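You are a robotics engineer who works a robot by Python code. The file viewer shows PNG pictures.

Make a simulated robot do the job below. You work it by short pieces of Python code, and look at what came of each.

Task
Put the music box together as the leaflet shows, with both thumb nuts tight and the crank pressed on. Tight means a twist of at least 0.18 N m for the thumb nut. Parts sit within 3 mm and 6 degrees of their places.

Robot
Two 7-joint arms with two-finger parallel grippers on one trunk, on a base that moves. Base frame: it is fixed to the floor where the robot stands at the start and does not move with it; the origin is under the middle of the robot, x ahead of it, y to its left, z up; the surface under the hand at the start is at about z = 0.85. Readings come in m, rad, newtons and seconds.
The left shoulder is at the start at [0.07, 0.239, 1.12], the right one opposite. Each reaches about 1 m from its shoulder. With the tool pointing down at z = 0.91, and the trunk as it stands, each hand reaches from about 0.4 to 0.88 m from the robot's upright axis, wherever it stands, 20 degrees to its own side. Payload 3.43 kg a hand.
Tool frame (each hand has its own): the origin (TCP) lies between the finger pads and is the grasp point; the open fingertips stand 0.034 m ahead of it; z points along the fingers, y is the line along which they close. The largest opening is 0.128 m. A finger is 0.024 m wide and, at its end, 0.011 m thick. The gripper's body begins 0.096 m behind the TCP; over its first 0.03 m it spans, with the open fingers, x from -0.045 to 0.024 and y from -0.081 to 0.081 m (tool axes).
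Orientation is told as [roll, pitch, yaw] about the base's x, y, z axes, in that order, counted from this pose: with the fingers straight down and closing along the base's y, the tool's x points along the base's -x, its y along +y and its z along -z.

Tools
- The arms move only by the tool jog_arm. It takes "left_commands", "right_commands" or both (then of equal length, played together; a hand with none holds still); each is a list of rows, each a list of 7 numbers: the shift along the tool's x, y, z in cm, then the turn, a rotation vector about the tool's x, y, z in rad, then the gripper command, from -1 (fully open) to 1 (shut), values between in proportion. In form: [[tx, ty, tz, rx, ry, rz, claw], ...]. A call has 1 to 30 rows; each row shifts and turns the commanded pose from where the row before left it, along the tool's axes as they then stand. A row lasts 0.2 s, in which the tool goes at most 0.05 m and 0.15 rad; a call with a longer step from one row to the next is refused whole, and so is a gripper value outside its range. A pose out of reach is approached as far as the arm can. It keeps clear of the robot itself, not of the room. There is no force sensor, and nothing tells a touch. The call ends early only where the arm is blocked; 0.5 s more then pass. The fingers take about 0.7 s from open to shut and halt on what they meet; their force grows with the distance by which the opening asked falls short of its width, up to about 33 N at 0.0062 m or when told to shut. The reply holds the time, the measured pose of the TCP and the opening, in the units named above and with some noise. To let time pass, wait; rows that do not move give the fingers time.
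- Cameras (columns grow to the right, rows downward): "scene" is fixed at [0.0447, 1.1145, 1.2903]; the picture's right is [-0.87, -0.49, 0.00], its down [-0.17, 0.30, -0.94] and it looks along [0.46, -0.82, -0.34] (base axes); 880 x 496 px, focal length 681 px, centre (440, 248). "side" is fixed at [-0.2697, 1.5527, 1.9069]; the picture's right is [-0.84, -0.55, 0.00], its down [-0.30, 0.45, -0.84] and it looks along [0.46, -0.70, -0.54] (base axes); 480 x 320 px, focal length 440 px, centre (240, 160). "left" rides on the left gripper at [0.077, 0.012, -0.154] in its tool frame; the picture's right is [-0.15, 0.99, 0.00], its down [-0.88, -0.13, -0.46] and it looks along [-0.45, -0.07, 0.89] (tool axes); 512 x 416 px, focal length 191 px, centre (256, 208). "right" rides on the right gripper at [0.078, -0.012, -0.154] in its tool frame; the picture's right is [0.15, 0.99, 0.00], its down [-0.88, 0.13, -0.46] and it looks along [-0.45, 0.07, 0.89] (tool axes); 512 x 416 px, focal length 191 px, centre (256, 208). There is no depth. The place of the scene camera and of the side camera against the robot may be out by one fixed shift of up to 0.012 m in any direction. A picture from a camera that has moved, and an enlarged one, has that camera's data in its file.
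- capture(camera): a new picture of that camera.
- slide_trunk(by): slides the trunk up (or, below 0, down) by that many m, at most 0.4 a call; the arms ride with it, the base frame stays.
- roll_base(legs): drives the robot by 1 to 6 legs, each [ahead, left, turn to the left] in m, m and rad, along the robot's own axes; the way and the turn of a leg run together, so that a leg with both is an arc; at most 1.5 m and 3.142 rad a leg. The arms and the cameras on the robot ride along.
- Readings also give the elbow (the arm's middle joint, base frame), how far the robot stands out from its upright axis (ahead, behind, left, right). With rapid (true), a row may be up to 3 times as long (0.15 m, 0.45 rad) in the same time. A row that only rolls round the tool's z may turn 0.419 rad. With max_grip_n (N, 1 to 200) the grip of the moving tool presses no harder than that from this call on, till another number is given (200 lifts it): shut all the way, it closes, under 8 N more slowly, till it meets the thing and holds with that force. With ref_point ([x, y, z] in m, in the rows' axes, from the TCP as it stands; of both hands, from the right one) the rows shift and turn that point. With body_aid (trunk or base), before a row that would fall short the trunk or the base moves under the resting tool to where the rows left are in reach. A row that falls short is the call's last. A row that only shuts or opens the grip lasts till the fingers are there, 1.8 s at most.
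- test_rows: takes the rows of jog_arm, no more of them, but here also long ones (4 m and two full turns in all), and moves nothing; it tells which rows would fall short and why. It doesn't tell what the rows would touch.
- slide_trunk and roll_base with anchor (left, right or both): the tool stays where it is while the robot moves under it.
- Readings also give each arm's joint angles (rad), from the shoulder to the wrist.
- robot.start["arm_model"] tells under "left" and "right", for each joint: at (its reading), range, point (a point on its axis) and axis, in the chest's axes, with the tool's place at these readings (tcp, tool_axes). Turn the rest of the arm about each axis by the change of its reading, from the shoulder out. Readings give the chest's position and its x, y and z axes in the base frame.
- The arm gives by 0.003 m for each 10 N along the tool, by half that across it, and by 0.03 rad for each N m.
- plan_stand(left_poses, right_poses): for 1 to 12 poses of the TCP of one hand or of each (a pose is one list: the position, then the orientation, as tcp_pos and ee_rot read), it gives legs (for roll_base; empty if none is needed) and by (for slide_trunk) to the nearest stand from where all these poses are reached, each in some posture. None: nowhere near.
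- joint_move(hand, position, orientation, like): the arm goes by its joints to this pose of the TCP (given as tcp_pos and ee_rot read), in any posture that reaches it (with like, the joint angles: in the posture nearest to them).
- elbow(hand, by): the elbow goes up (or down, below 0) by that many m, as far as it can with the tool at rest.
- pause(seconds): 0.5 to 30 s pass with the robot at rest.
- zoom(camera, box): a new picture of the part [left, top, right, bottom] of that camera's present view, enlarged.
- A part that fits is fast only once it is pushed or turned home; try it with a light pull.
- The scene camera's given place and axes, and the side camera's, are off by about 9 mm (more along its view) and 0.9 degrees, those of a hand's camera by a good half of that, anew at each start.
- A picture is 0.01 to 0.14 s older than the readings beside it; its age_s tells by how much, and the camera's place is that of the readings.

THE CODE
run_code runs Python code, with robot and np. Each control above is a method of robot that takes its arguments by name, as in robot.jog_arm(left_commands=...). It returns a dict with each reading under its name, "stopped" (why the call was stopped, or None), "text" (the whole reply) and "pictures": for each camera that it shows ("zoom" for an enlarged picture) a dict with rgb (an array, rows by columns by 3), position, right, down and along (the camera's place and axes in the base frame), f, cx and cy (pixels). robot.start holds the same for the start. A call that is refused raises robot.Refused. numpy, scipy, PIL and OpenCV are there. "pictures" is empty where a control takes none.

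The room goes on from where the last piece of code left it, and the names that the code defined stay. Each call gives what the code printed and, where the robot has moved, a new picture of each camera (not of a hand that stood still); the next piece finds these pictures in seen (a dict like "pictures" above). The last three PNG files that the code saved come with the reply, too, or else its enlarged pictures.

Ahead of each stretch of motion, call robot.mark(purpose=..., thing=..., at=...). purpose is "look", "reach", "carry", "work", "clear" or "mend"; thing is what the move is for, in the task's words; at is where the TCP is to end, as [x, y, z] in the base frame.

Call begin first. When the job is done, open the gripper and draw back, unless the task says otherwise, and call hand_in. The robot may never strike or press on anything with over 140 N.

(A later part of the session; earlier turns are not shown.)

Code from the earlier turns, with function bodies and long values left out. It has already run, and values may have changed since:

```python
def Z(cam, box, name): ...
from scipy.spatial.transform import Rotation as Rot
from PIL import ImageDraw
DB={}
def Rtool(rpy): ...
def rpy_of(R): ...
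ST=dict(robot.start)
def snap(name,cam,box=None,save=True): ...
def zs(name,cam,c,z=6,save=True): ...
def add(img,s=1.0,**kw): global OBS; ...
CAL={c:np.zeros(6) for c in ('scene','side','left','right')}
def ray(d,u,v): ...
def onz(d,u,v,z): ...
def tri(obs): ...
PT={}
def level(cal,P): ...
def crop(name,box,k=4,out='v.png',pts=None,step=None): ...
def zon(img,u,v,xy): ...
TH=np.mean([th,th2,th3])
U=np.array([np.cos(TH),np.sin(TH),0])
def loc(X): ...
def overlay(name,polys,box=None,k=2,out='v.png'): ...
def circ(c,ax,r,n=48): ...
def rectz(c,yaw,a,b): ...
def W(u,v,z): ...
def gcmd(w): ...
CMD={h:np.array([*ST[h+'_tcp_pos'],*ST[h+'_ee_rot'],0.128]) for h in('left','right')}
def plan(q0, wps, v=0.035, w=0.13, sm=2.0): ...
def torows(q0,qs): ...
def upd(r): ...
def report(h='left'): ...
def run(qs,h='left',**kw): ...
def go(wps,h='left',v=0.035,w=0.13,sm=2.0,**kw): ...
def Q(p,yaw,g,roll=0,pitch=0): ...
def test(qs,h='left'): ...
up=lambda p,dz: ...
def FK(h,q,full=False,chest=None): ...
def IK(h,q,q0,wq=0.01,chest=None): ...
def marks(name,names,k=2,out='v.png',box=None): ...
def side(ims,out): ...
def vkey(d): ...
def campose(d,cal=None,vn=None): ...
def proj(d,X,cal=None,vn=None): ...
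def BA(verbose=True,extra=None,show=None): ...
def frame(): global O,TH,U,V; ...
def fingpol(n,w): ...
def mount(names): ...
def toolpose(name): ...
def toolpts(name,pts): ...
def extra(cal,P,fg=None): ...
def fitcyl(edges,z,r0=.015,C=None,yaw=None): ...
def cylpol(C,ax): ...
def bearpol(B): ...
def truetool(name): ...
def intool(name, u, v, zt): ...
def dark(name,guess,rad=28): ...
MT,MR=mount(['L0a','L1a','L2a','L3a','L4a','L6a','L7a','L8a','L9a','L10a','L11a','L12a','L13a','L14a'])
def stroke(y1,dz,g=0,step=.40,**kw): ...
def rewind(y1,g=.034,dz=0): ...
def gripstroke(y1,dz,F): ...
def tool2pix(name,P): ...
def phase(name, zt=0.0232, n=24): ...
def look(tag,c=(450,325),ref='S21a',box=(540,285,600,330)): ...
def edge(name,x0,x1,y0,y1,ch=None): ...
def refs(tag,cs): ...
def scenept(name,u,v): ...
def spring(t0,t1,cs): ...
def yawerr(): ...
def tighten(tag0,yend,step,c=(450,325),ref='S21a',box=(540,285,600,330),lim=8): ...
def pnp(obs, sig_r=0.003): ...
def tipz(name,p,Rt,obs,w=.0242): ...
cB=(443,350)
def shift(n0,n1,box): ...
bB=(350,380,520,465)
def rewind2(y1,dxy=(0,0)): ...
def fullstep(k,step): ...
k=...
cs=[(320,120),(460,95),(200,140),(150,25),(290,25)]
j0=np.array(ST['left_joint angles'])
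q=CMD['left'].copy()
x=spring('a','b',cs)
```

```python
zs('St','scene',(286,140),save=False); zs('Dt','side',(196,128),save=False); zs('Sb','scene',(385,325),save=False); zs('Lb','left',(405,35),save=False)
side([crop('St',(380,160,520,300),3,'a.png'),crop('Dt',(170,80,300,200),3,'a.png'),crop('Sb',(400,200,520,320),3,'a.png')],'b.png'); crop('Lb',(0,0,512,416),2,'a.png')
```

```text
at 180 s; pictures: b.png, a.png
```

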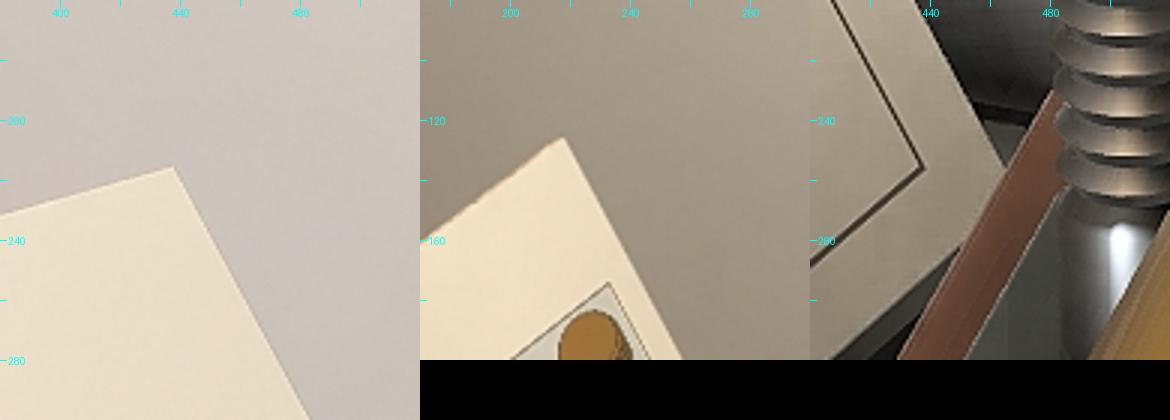

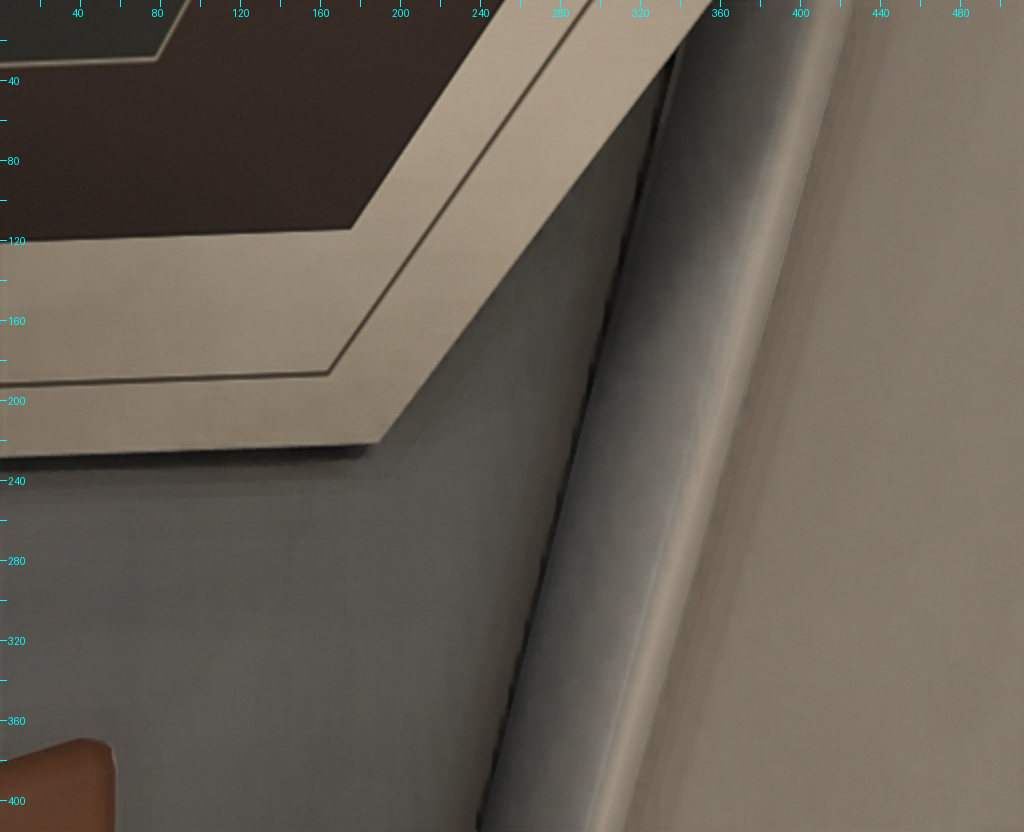

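```python
BR=tri([('Lb',189.5,221),('L1f',29,178),('Sb',467.5,259)]); TR=tri([('St',437.5,215.5),('Dt',217.5,125.5)])
# cross-check TR: scene ray against the plane through the hand camera and the leaflet's edge
c,r1=ray('Lb',189.5,221); _,r2=ray('Lb',356,0); n=np.cross(r1,r2); cs_,rs=ray('St',437.5,215.5); TR2=cs_+rs*((c-cs_)@n)/(rs@n)
print(BR,TR,TR2,np.linalg.norm(TR-BR),np.linalg.norm(TR2-BR))
BL=tri([('L0',371,152),('D0',166,256)]); print(BL)
TRm=(TR+TR2)/2; e1=(BL-BR); e1[2]=0; L1=np.linalg.norm(e1); e1/=L1; e2=TRm-BR; e2-=e1*(e2@e1); L2=np.linalg.norm(e2); e2/=L2; en=np.cross(e2,e1); print(e1,e2,en,(TRm-BR)@e1)
def dleaf(P):
    d=P-BR; a=d@e1; b=d@e2; c=d@en
    return np.sqrt((a-np.clip(a,0,L1))**2+(b-np.clip(b,0,L2))**2+np.maximum(np.abs(c)-.004,0)**2)
def boxpts(x,y,z,n=7): return np.array(np.meshgrid(np.linspace(*x,n),np.linspace(*y,2*n),np.linspace(*z,n))).reshape(3,-1).T
t_=np.linspace(0,2*np.pi,24)
sph=np.array([[.07*np.cos(a)*np.cos(b),.07*np.sin(a)*np.cos(b),-.236+.07*np.sin(b)] for a in t_ for b in np.linspace(-1.5,1.5,9)])
GM={'fing':boxpts((-.013,.013),(-.04,.04),(-.096,.034)),'body':boxpts((-.026,.026),(-.083,.083),(-.16,-.096)),'back':boxpts((-.055,-.026),(-.022,.022),(-.17,-.096)),'cam':boxpts((.05,.12),(-.015,.04),(-.21,-.145)),'wrist':sph}
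def clear(p,Rt): return {k:round(float(dleaf(p+v@Rt.T).min())*1e3) for k,v in GM.items()}
HB=PT['HB']; hd=np.arctan2(*(PT['KN']-HB)[[1,0]]); print(np.degrees(hd),np.linalg.norm((PT['KN']-HB)[:2]))
def Rc(yaw,tilt): return Rtool([0,0,yaw])@Rot.from_rotvec([0,tilt,0]).as_matrix()
for name,yaw,sg in(('cam away from knob',hd,1),('cam over knob',hd+np.pi,-1)):
  for dy in(0,-15):
    for tl in(0,10,15,20):
        Rt=Rc(yaw+np.radians(dy),sg*np.radians(tl)); p=np.array([*HB[:2],.862])-Rt[:,2]*.030
        res=[clear(p-Rt[:,2]*s,Rt) for s in(0,.02,.04,.06,.09)]
        print(name,dy,tl,'hand leans',np.round(-Rt[:2,2],2),{k:min(r_[k] for r_ in res) for k in GM})
```

```text
[0.5483 0.3985 0.8553] [0.7003 0.4085 1.1145] [0.6975 0.4117 1.1153] 0.30072552164642197 0.30011010264741433
[0.5074 0.8169 0.8587]
[-0.0971  0.9953  0.    ] [0.5005 0.0488 0.8644] [-0.8603 -0.0839  0.5029] -0.003100096855932714
-60.118309236762606 0.04048031856358008
cam away from knob 0 0 hand leans [-0. -0.] {'fing': 34, 'body': 5, 'back': 77, 'cam': 18, 'wrist': 31}
cam away from knob 0 10 hand leans [ 0.09 -0.15] {'fing': 58, 'body': 40, 'back': 100, 'cam': 22, 'wrist': 51}
cam away from knob 0 15 hand leans [ 0.13 -0.22] {'fing': 65, 'body': 56, 'back': 110, 'cam': 25, 'wrist': 65}
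cam away from knob 0 20 hand leans [ 0.17 -0.3 ] {'fing': 65, 'body': 67, 'back': 120, 'cam': 29, 'wrist': 81}
cam away from knob -15 0 hand leans [-0. -0.] {'fing': 44, 'body': 24, 'back': 85, 'cam': 6, 'wrist': 31}
cam away from knob -15 10 hand leans [ 0.04 -0.17] {'fing': 58, 'body': 55, 'back': 107, 'cam': 12, 'wrist': 59}
cam away from knob -15 15 hand leans [ 0.07 -0.25] {'fing': 57, 'body': 66, 'back': 118, 'cam': 16, 'wrist': 76}
cam away from knob -15 20 hand leans [ 0.09 -0.33] {'fing': 57, 'body': 77, 'back': 128, 'cam': 21, 'wrist': 93}
cam over knob 0 0 hand leans [-0. -0.] {'fing': 34, 'body': 5, 'back': 10, 'cam': 102, 'wrist': 30}
cam over knob 0 10 hand leans [ 0.09 -0.15] {'fing': 58, 'body': 40, 'back': 25, 'cam': 129, 'wrist': 50}
cam over knob 0 15 hand leans [ 0.13 -0.22] {'fing': 65, 'body': 56, 'back': 35, 'cam': 143, 'wrist': 65}
cam over knob 0 20 hand leans [ 0.17 -0.3 ] {'fing': 65, 'body': 67, 'back': 46, 'cam': 156, 'wrist': 80}
cam over knob -15 0 hand leans [-0. -0.] {'fing': 44, 'body': 24, 'back': 5, 'cam': 110, 'wrist': 30}
cam over knob -15 10 hand leans [ 0.04 -0.17] {'fing': 58, 'body': 55, 'back': 27, 'cam': 139, 'wrist': 59}
cam over knob -15 15 hand leans [ 0.07 -0.25] {'fing': 57, 'body': 66, 'back': 39, 'cam': 153, 'wrist': 76}
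cam over knob -15 20 hand leans [ 0.09 -0.33] {'fing': 57, 'body': 77, 'back': 51, 'cam': 166, 'wrist': 94}
at 180 s; pictures: none, as the robot has not moved
```

```python
zs('Sg','scene',(420,185),3,save=False)
def boxl(x,y,z):
    L=[]
    for zz in z: L.append([(x[0],y[0],zz),(x[1],y[0],zz),(x[1],y[1],zz),(x[0],y[1],zz),(x[0],y[0],zz)])
    for xx in x:
        for yy in y: L.append([(xx,yy,z[0]),(xx,yy,z[1])])
    return L
pol=[toolpts('Sg',l) for b in(((.05,.12),(-.015,.04),(-.21,-.145)),((-.055,-.026),(-.022,.022),(-.17,-.096)),((-.026,.026),(-.083,.083),(-.16,-.096))) for l in boxl(*b)]
overlay('Sg',pol,(160,0,700,496),2,'a.png')
```

```text
at 180 s; pictures: a.png
```

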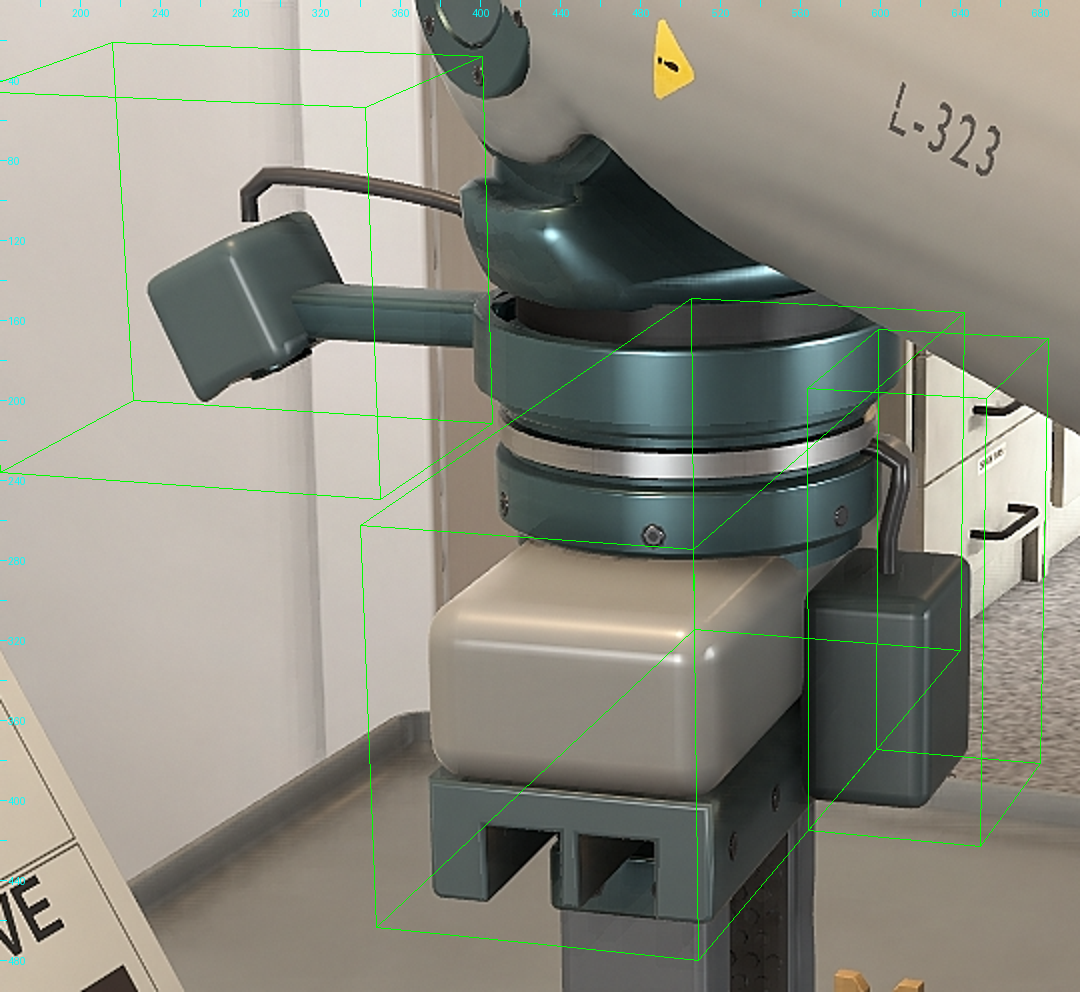

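```python
GM.update(body=boxpts((-.025,.025),(-.068,.068),(-.145,-.096)),back=boxpts((-.047,-.025),(-.02,.02),(-.15,-.096)),cam=boxpts((.04,.104),(-.005,.029),(-.197,-.148)),fing=boxpts((-.013,.013),(-.038,.038),(-.096,.034)))
for tl in(0,5,8):
    Rt=Rc(hd,np.radians(tl)); p=np.array([*HB[:2],.862])-Rt[:,2]*.030
    res=[clear(p+[0,0,s],Rt) for s in(0,.02,.04,.06,.09)]; print(tl,{k:min(r_[k] for r_ in res) for k in GM})
q=CMD['left'].copy(); q1=q.copy(); q1[2]=.995; q1[6]=.036
SH=PT['sh']; yS=hd+np.radians(169.0); print(np.degrees([yS,TH+np.pi/2]))
wp1=[(q1,.02),Q([.42,.43,1.005],-2.3,.036),Q([.54,.325,.975],-1.4,.036),(Q([*(HB[:2]+[-.004,-.004]),.935],hd,.036),.025),(Q([*HB[:2],.918],hd,.036),.012)]
qs1=plan(q,wp1,v=.04,w=.145)
qg=Q([*HB[:2],.891],hd,0)
wp2=[(Q([*HB[:2],.915],hd,0),.014),Q([.565,.315,.975],hd+.45,0),Q([.49,.38,1.015],.7,0),Q([*(SH[:2]+[0,-.012]),1.015],1.75,0),(Q([*SH[:2],1.005],TH+np.pi/2,0),.015),(Q([*SH[:2],.9955],TH+np.pi/2,0),.008)]
qs2=plan(qg,wp2,v=.035,w=.145)
for qq in(qs1,qs2):
    res=[clear(a[:3],Rtool(a[3:6])) for a in qq]; print(len(qq),{k:min(r_[k] for r_ in res) for k in GM})
print(robot.test_rows(left_commands=torows(q,list(qs1)+[qg]))['text'])
print(robot.test_rows(left_commands=torows(q,list(qs1[1::2])+[qg]+list(qs2[1::2])+[Q([*SH[:2],.975],TH+np.pi/2,0)]))['text'])
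```

```text
0 {'fing': 35, 'body': 12, 'back': 77, 'cam': 28, 'wrist': 31}
5 {'fing': 40, 'body': 22, 'back': 87, 'cam': 30, 'wrist': 38}
8 {'fing': 42, 'body': 28, 'back': 93, 'cam': 32, 'wrist': 46}
[108.8817 108.8792]
20 {'fing': 35, 'body': 12, 'back': 77, 'cam': 40, 'wrist': 40}
26 {'fing': 36, 'body': 12, 'back': 77, 'cam': 30, 'wrist': 32}
every row is in reach
every row is in reach
at 180 s; pictures: scene, side
```

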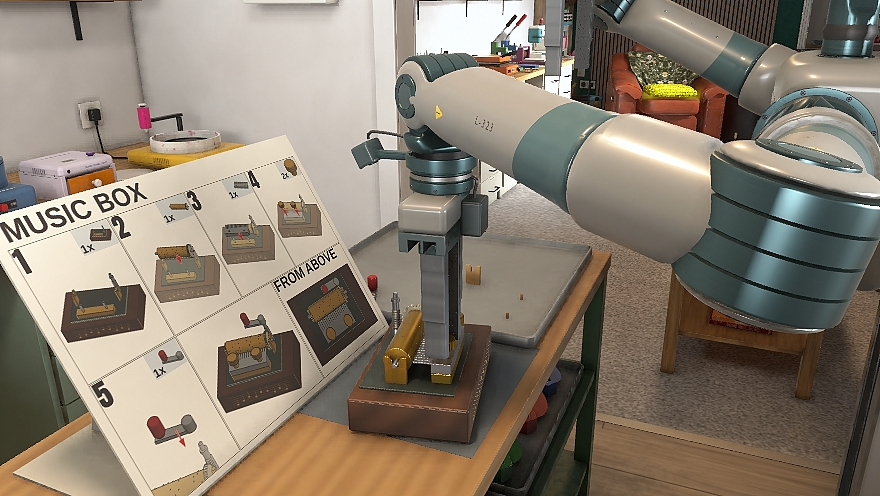

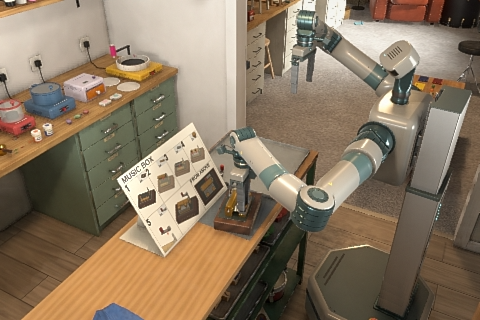

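```python
TL=np.radians(6)
def QH(h,yaw,g):  # h = point that is to lie at tool (0,0,0.0225): the hub's top centre
    Rt=Rtool([0,TL,yaw]); return Q(np.array(h)-Rt@[0,0,.0225],yaw,g,pitch=TL)
qg=QH(HB,hd,.032); print(qg)
wp1=[(q1,.02),Q([.42,.43,1.005],-2.3,.036,pitch=.03),Q([.54,.325,.975],-1.4,.034,pitch=TL),(QH(HB+[-.004,-.004,.043],hd,.034),.025),(QH(HB+[0,0,.024],hd,.034),.012)]
qs1=plan(CMD['left'],wp1,v=.04,w=.145)
res=[clear(a[:3],Rtool(a[3:6])) for a in list(qs1)+[qg]]; print({k:min(r_[k] for r_ in res) for k in GM})
t=robot.test_rows(left_commands=torows(CMD['left'],list(qs1)+[qg])); print(t['text'])
if 'every row' in t['text']:
    r=run(qs1[:2])if False else None
    robot.mark(purpose='reach',thing='crank',at=[float(x) for x in qg[:3]])
    r=run(qs1)
    zs('L68a','left',(257,205),save=False); zs('S68a','scene',(375,285),save=False)
    overlay('L68a',[circ(HB,[0,0,1],.008),[HB],[PT['KN']]],None,2,'a.png'); overlay('S68a',[[HB],[PT['KN']]],(280,0,640,400),2,'b.png')
```

```text
[ 0.6198  0.3402  0.8912  0.      0.1047 -1.0493  0.032 ]
{'fing': 46, 'body': 27, 'back': 89, 'cam': 30, 'wrist': 40}
every row is in reach
left t 184.5 meas [ 0.6202  0.3407  0.9178 -0.005   0.101  -1.05  ] err mm [0.4 0.5 2.6] mrad [-5.  -3.7 -0.7] w 0.0346 j [1.632, 0.855, -1.543, 1.674, 1.597, -1.738, -0.232] stop None
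at 185 s; pictures: scene, left, side, a.png, b.png
```

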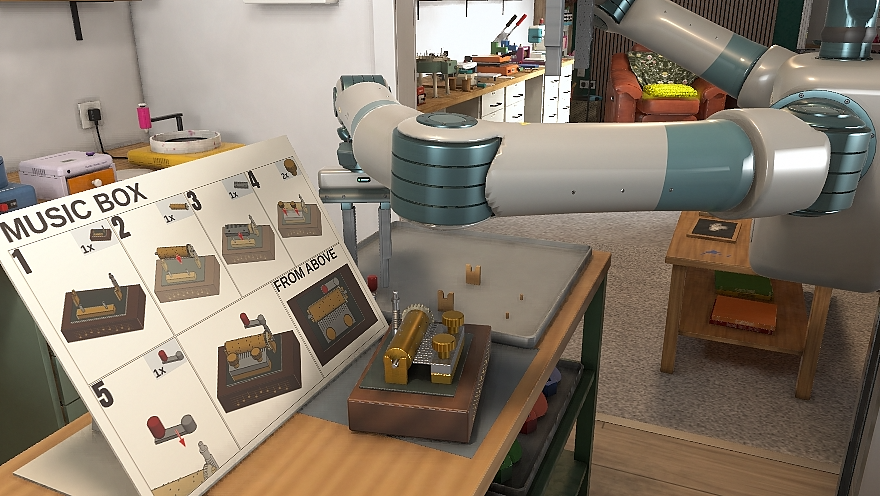

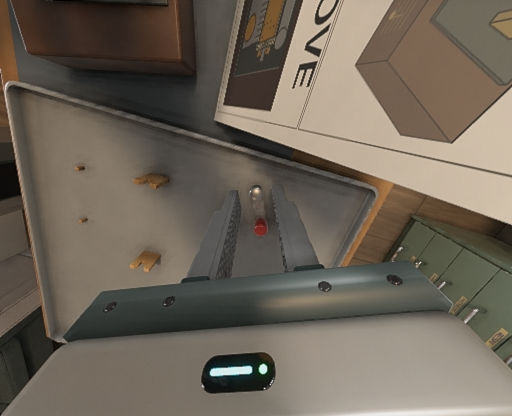

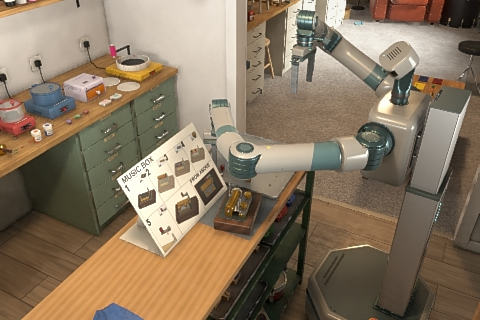

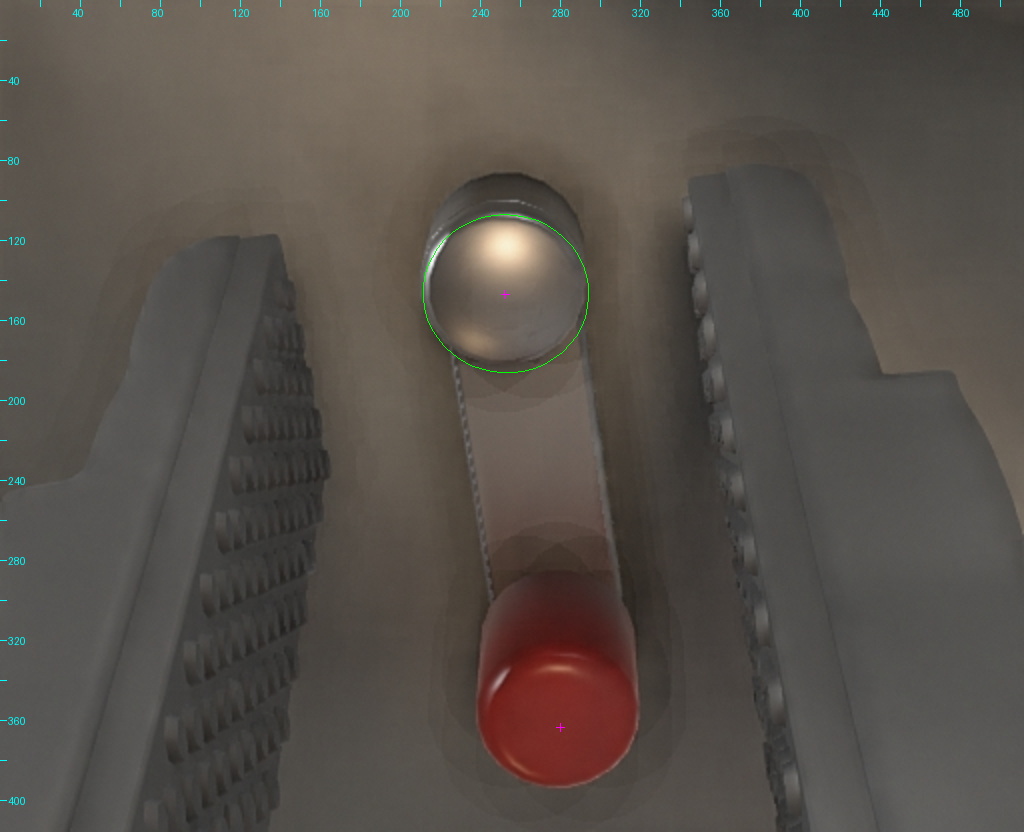

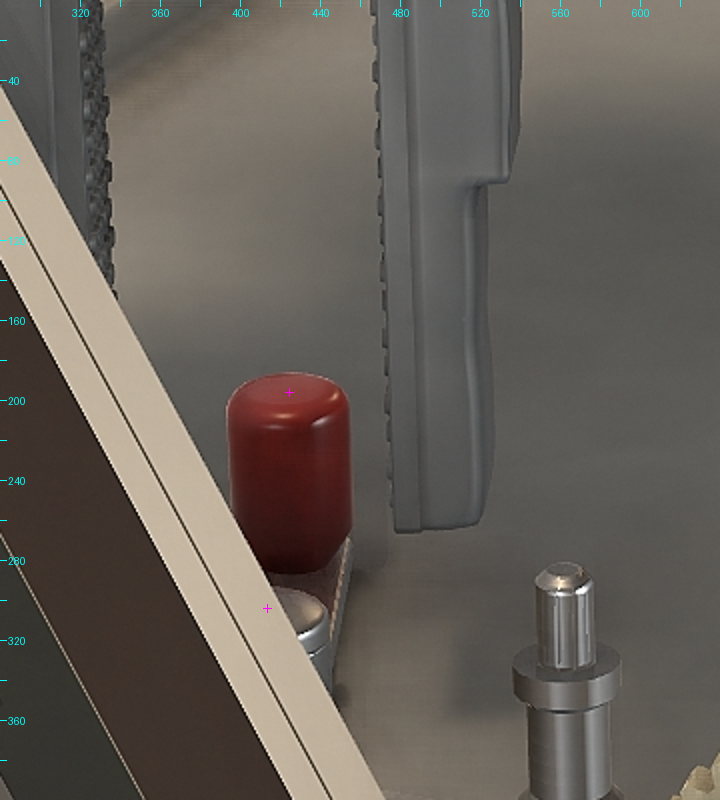

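```python
pc,Rcm=CMD['left'][:3],Rtool(CMD['left'][3:6])
tipz('S68a',pc,Rcm,[((1,-1),(477,266))],w=.0346); print(toolpose('L68a')[0])
for dz in(0,.0015,.0026):
    p=pc+[0,0,dz]; d=DB['L68a']; cal=CAL['left']; c=p+Rcm@(MT+MR@cal[:3]); Rk=Rcm@MR@Rot.from_rotvec(cal[3:]).as_matrix()
    def hit(u,v,z): r_=Rk@[(u-d['cx'])/d['f'],(v-d['cy'])/d['f'],1]; return c+r_*(z-c[2])/r_[2]
    h=hit(252,143.5,HB[2]-.0005); kk=hit(278.5,361,PT['KN'][2]); print(dz,'hub-HB',np.round((h-HB)*1e3,2),np.degrees(np.arctan2(*(kk-h)[[1,0]])),np.linalg.norm((kk-h)[:2]))
zs('S68b','scene',(443,340),save=False); crop('S68b',(300,60,620,420),3,'a.png')
```

```text
tip pred [481.3 273.6] seen (477, 266) z 0.8847171092139683 pred z 0.8826387381972468
[0.6196 0.3411 0.9187]
0 hub-HB [-0.42  1.01 -0.5 ] -60.56171900513537 0.03967817987636593
0.0015 hub-HB [-0.28  0.57 -0.5 ] -60.57068771185603 0.04001377580557706
0.0026 hub-HB [-0.17  0.25 -0.5 ] -60.57716973403482 0.04025988010112349
at 185 s; pictures: a.png
```

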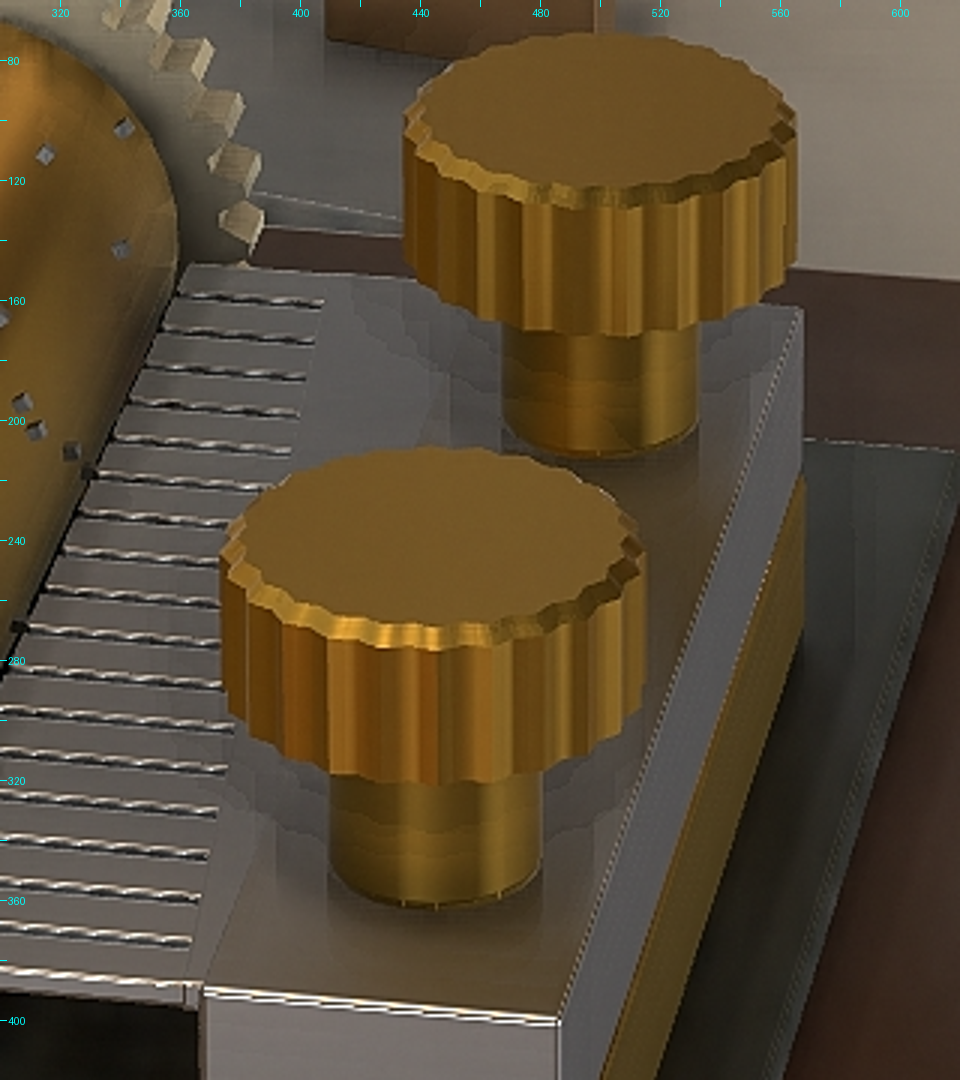

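```python
qg=QH(HB+[-.0002,.0003,-.002],hd-.008,.028); q2=qg.copy(); q2[6]=0
r=run(np.vstack([plan(CMD['left'],[(qg,.012)],sm=1),[q2]]),max_grip_n=200)
zs('L69a','left',(257,212),save=False); zs('S69a','scene',(375,285),save=False)
crop('L69a',(80,0,440,416),2,'a.png'); crop('S69a',(280,100,640,400),2,'b.png')
```

```text
left t 186.5 meas [ 0.6188  0.3397  0.8935 -0.006   0.101  -1.059 ] err mm [-0.7 -0.8  4.3] mrad [-6.  -3.7 -1.7] w 0.0151 j [1.592, 0.86, -1.55, 1.682, 1.566, -1.703, -0.236] stop None
at 187 s; pictures: scene, left, side, a.png, b.png
```

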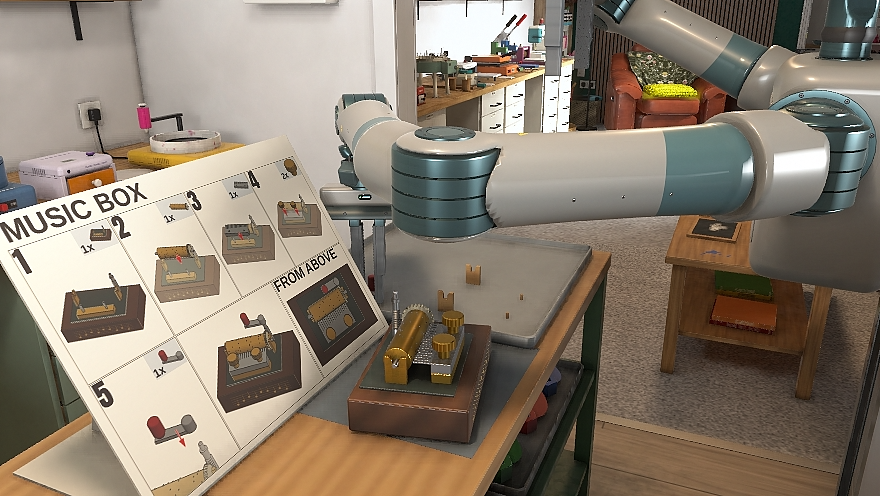

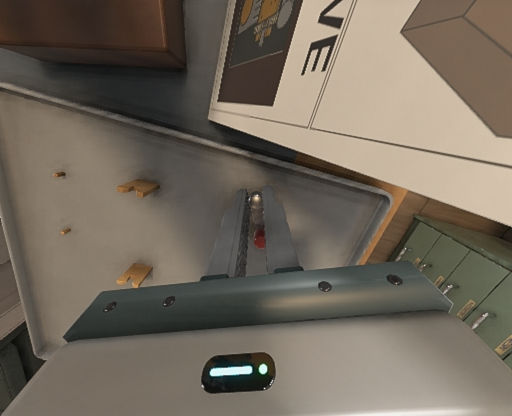

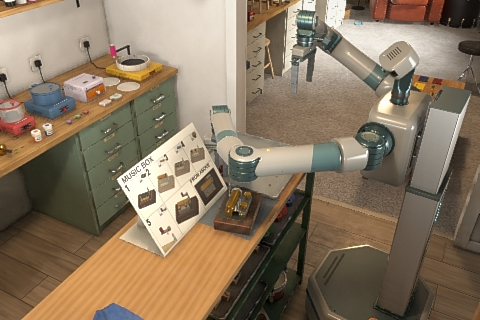

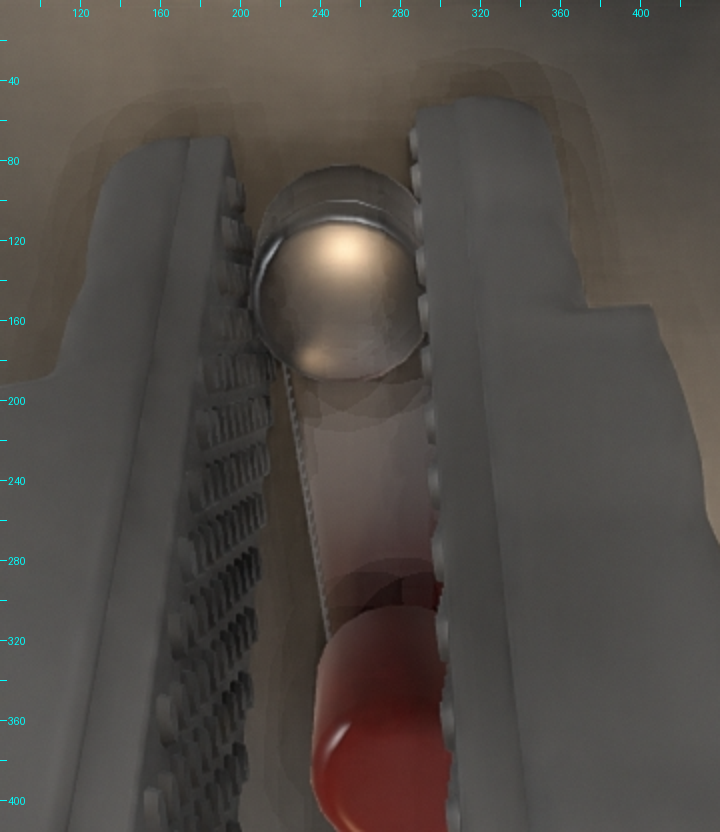

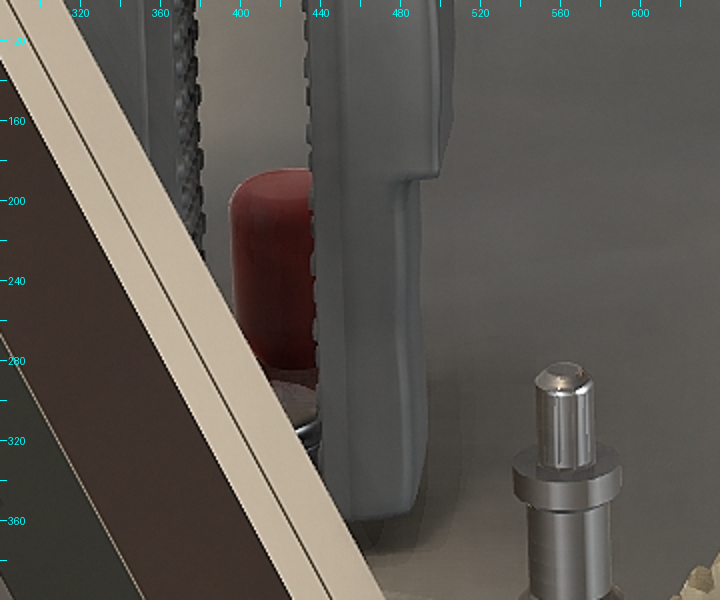

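```python
ht=intool('L69a',251.5,149,.0243); print('hub top in tool',ht)
yS=CMD['left'][5]+np.radians(169.5)
def QS(h,yaw):
    Rt=Rtool([0,TL,yaw]); return Q(np.array(h)-Rt@ht-[0,0,.003],yaw,0,pitch=TL)
SH=PT['sh']-U*.0004; q=CMD['left'].copy(); q1=q.copy(); q1[2]+=.022
wp2=[(q1,.012),Q([.565,.315,.975],hd+.45,0,pitch=TL),Q([.49,.38,1.015],.7,0,pitch=TL),QS(SH+[0,-.012,.040],1.75),(QS(SH+[0,0,.030],yS),.015),(QS(SH+[0,0,.019],yS),.007)]
qs2=plan(q,wp2,v=.035,w=.145)
GM['crank']=boxpts((-.05,.01),(-.009,.009),(.005,.042))
res=[clear(a[:3],Rtool(a[3:6])) for a in qs2]; print(len(qs2),{k:min(r_[k] for r_ in res) for k in GM})
robot.mark(purpose='carry',thing='crank',at=[float(x) for x in QS(SH+[0,0,.005],yS)[:3]])
r=run(qs2)
zs('L70a','left',(257,212),save=False); zs('S70a','scene',(398,290),save=False); zs('L70b','left',(280,165),save=False); zs('D70a','side',(228,180),save=False)
crop('L70a',(0,0,512,416),2,'a.png'); crop('S70a',(280,40,640,400),3,'b.png'); crop('D70a',(120,60,360,280),3,'c.png')
```

```text
hub top in tool [-0.0007  0.0003  0.0243]
26 {'fing': 41, 'body': 23, 'back': 88, 'cam': 31, 'wrist': 41, 'crank': 45}
left t 192.2 meas [ 0.483   0.4798  0.9969 -0.004   0.103   1.899 ] err mm [-0.4 -1.   3.2] mrad [-4.  -1.7 -2.1] w 0.0151 j [1.801, 1.372, -1.497, 1.936, 1.782, -1.749, 2.496] stop None
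at 192 s; pictures: scene, left, side, a.png, b.png, c.png
```

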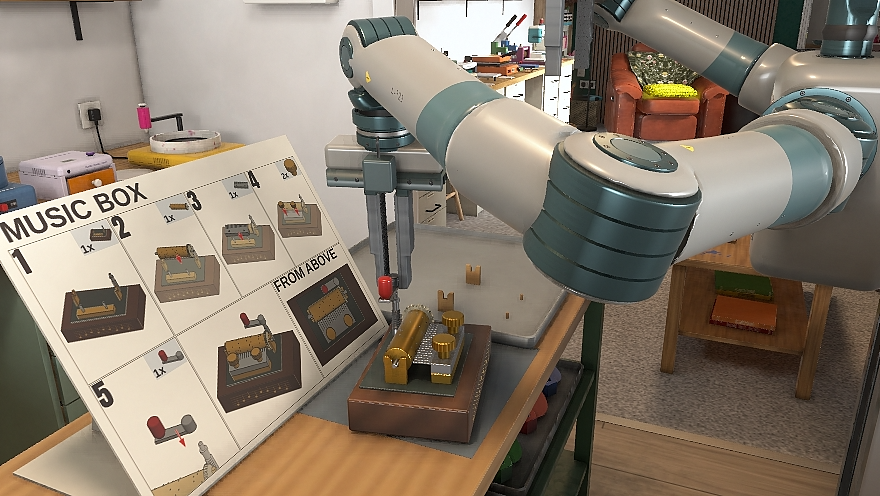

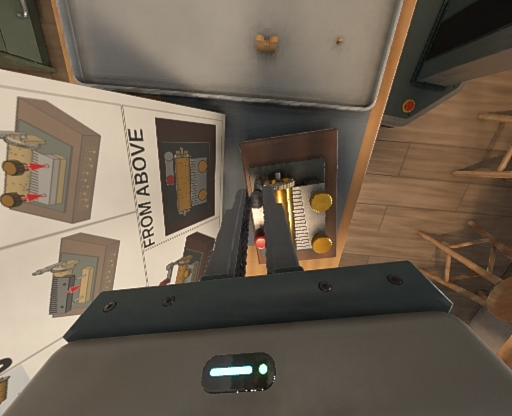

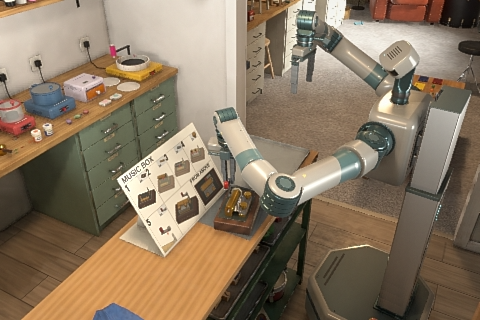

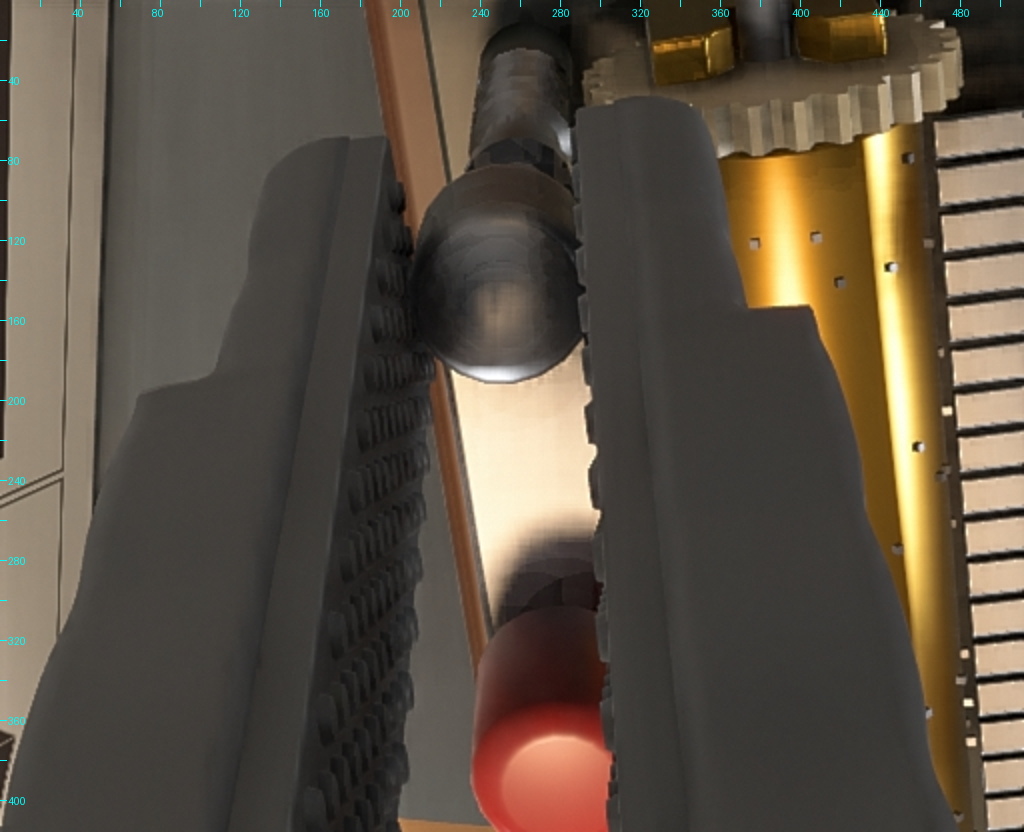

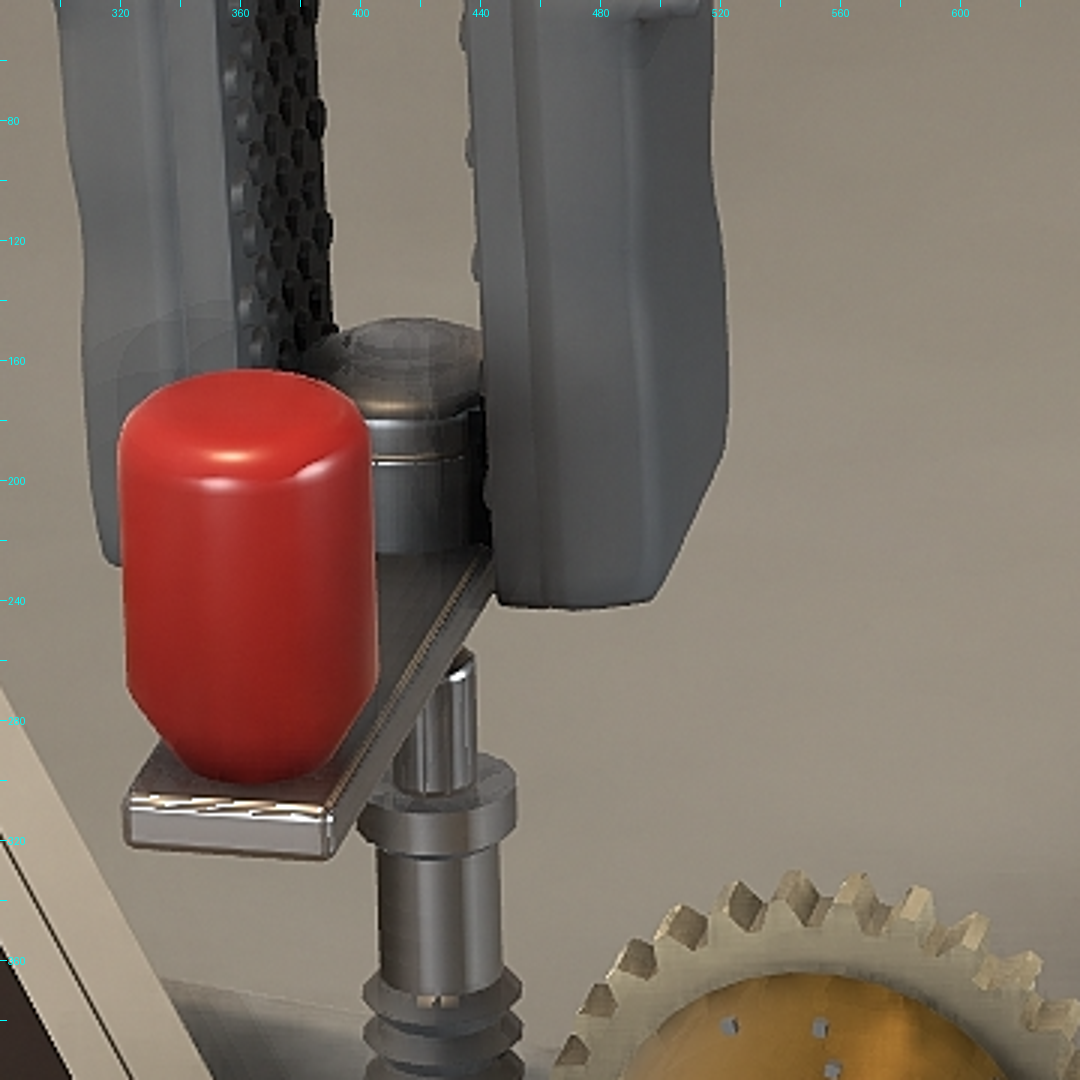

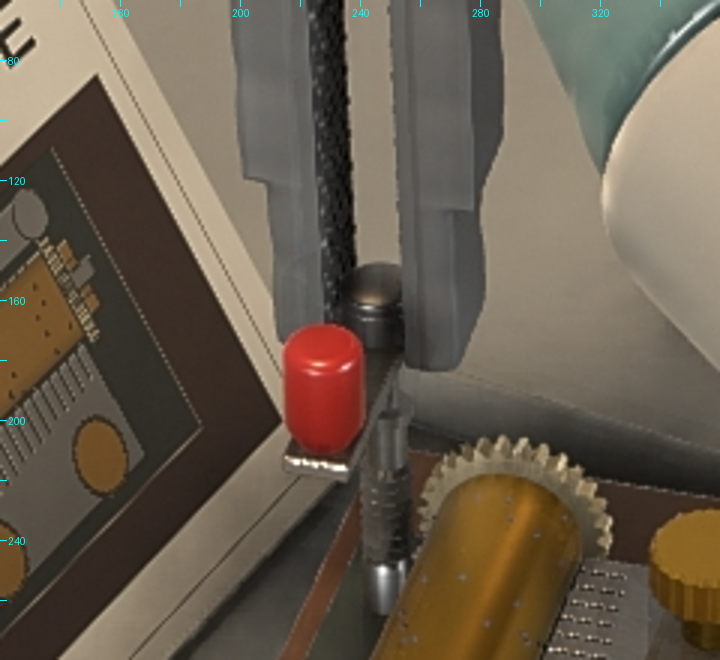

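```python
zs('L70c','left',(315,232),save=False); zs('L70d','left',(288,180),save=False)
PT['NA']=np.array([*PT['sA'][:2],.9394]); PT['NB']=np.array([*PT['sB'][:2],.9392])
pol=[[PT[n]] for n in('P4','P1','P2','Q3','Q4','NA','NB','Q2')]
overlay('L70d',pol,None,2,'a.png'); overlay('L70c',pol,(130,0,512,416),2,'b.png')
for n in('P4','P1','Q3','Q4','NA'): print(n,proj('L70d',PT[n]))
for n in('P2','NA','NB'): print(n,proj('L70c',PT[n]))
```

```text
P4 [ 13.9296 139.4086]
P1 [467.5652  73.4509]
Q3 [136.1707 213.8256]
Q4 [251.2221 197.6904]
NA [452.8282 343.8301]
P2 [314.9895 303.6236]
NA [290.9282  32.1301]
NB [296.5901 285.2343]
at 192 s; pictures: a.png, b.png
```

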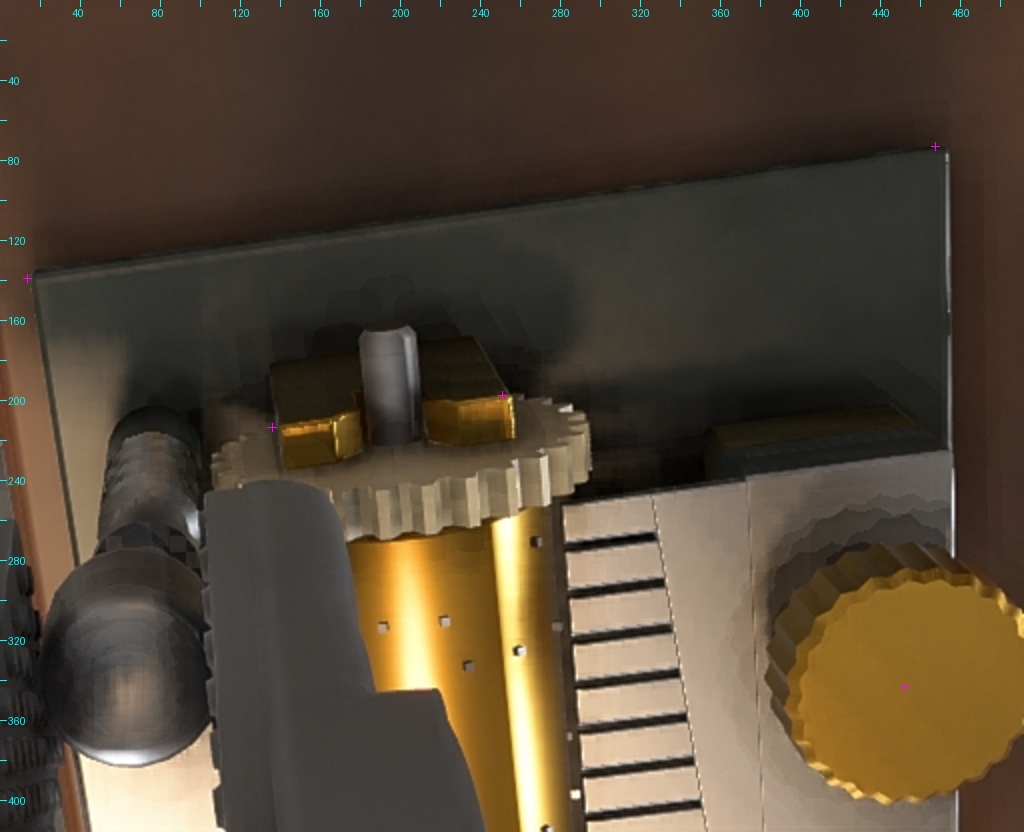

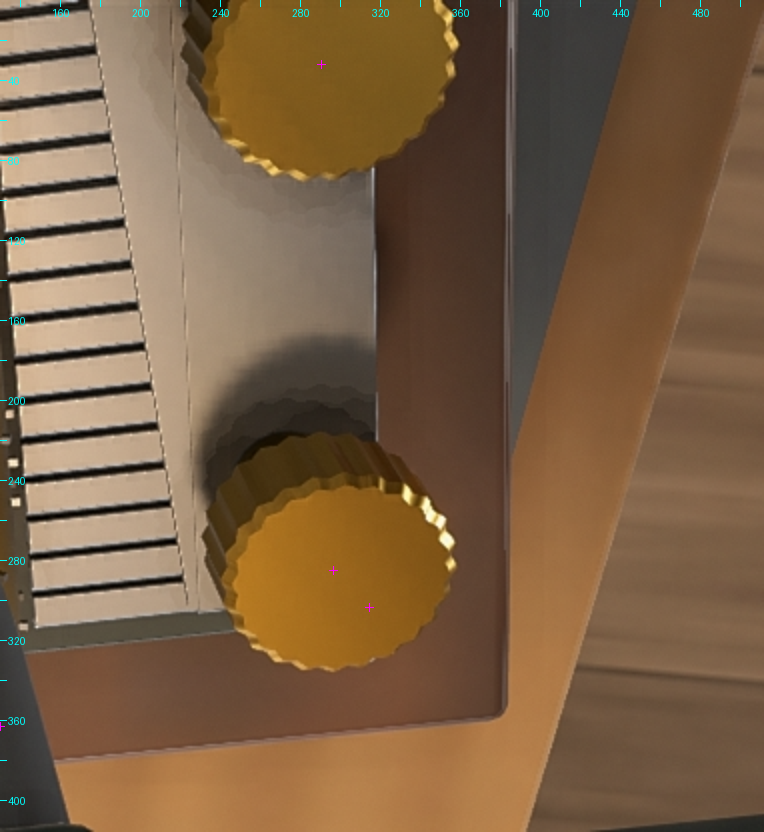

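```python
p,Rt=pnp([('L70d','P4',(16.5,137)),('L70d','P1',(473.5,73.5)),('L70d','Q3',(139.5,212)),('L70d','Q4',(256.5,198)),('L70c','NB',(300.5,288.5)),('L70d','NA',(458,344.5))],sig_r=.004)
def hray(name,u,v):
    d=DB[name]; cal=CAL['left']; c=p+Rt@(MT+MR@cal[:3]); r_=Rt@MR@Rot.from_rotvec(cal[3:]).as_matrix()@[(u-d['cx'])/d['f'],(v-d['cy'])/d['f'],1]; return c,r_/np.linalg.norm(r_)
def tri2(rays):
    A=np.zeros((3,3));b=np.zeros(3)
    for c,r_ in rays: M=np.eye(3)-np.outer(r_,r_); A+=M;b+=M@c
    X=np.linalg.solve(A,b); return X,[round(np.linalg.norm(np.cross(X-c,r_))*1e3,2) for c,r_ in rays]
off=np.array([424.5,259])-proj('S70a',PT['sh']); print('box shift in scene px',off)
sray=lambda u,v: ray('S70a',u-off[0],v-off[1])
h,e=tri2([hray('L70a',251.5,149),sray(416,163)]); kk,e2_=tri2([hray('L70a',279.5,392.5),sray(361.5,176)])
print('hub top',loc(h),e,'knob top',loc(kk),e2_,'diff',loc(kk)-loc(h),'shaft',loc(PT['sh']))
print('tray diff z',PT['KN'][2]-PT['HB'][2])
def handoverlay(name,polys,box,k,out):
    im=crop(name,box,k,out); dr=ImageDraw.Draw(im)
    for P in polys:
        u,v=tool2pix(name,(np.array(P)-p)@Rt); dr.line([((a-box[0])*k,(b-box[1])*k) for a,b in zip(u,v)],fill=(0,255,0))
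    im.save(out); return im
Zv=[0,0,1]; sh=PT['sh']
pol=[circ(h-[0,0,.0012],Zv,.0079),circ(h-[0,0,.0145],Zv,.0079),circ([*sh[:2],.9435],Zv,.0058),circ([*sh[:2],.8935],Zv,.0058)]
handoverlay('L70a',pol,(170,0,330,220),4,'a.png')
overlay('S70a',pol+[circ(kk-[0,0,.002],Zv,.0082)],(300,130,480,330),4,'b.png')
```

```text
pnp offs [ 0.97  1.28  2.45  1.83 -0.47  2.89] res [-0.1  0.5 -0.2 -0.1  0.3  0.5 -0.6 -1.2  0.   0.1  0.5  0.4]
box shift in scene px [3.7872 2.2017]
hub top [ 0.0757 -0.0535  0.9743] [np.float64(0.14), np.float64(0.14)] knob top [ 0.0761 -0.0136  0.9876] [np.float64(0.05), np.float64(0.05)] diff [0.0004 0.0398 0.0133] shaft [ 0.0748 -0.0536  0.9535]
tray diff z 0.012860258446245831
at 192 s; pictures: a.png, b.png
```

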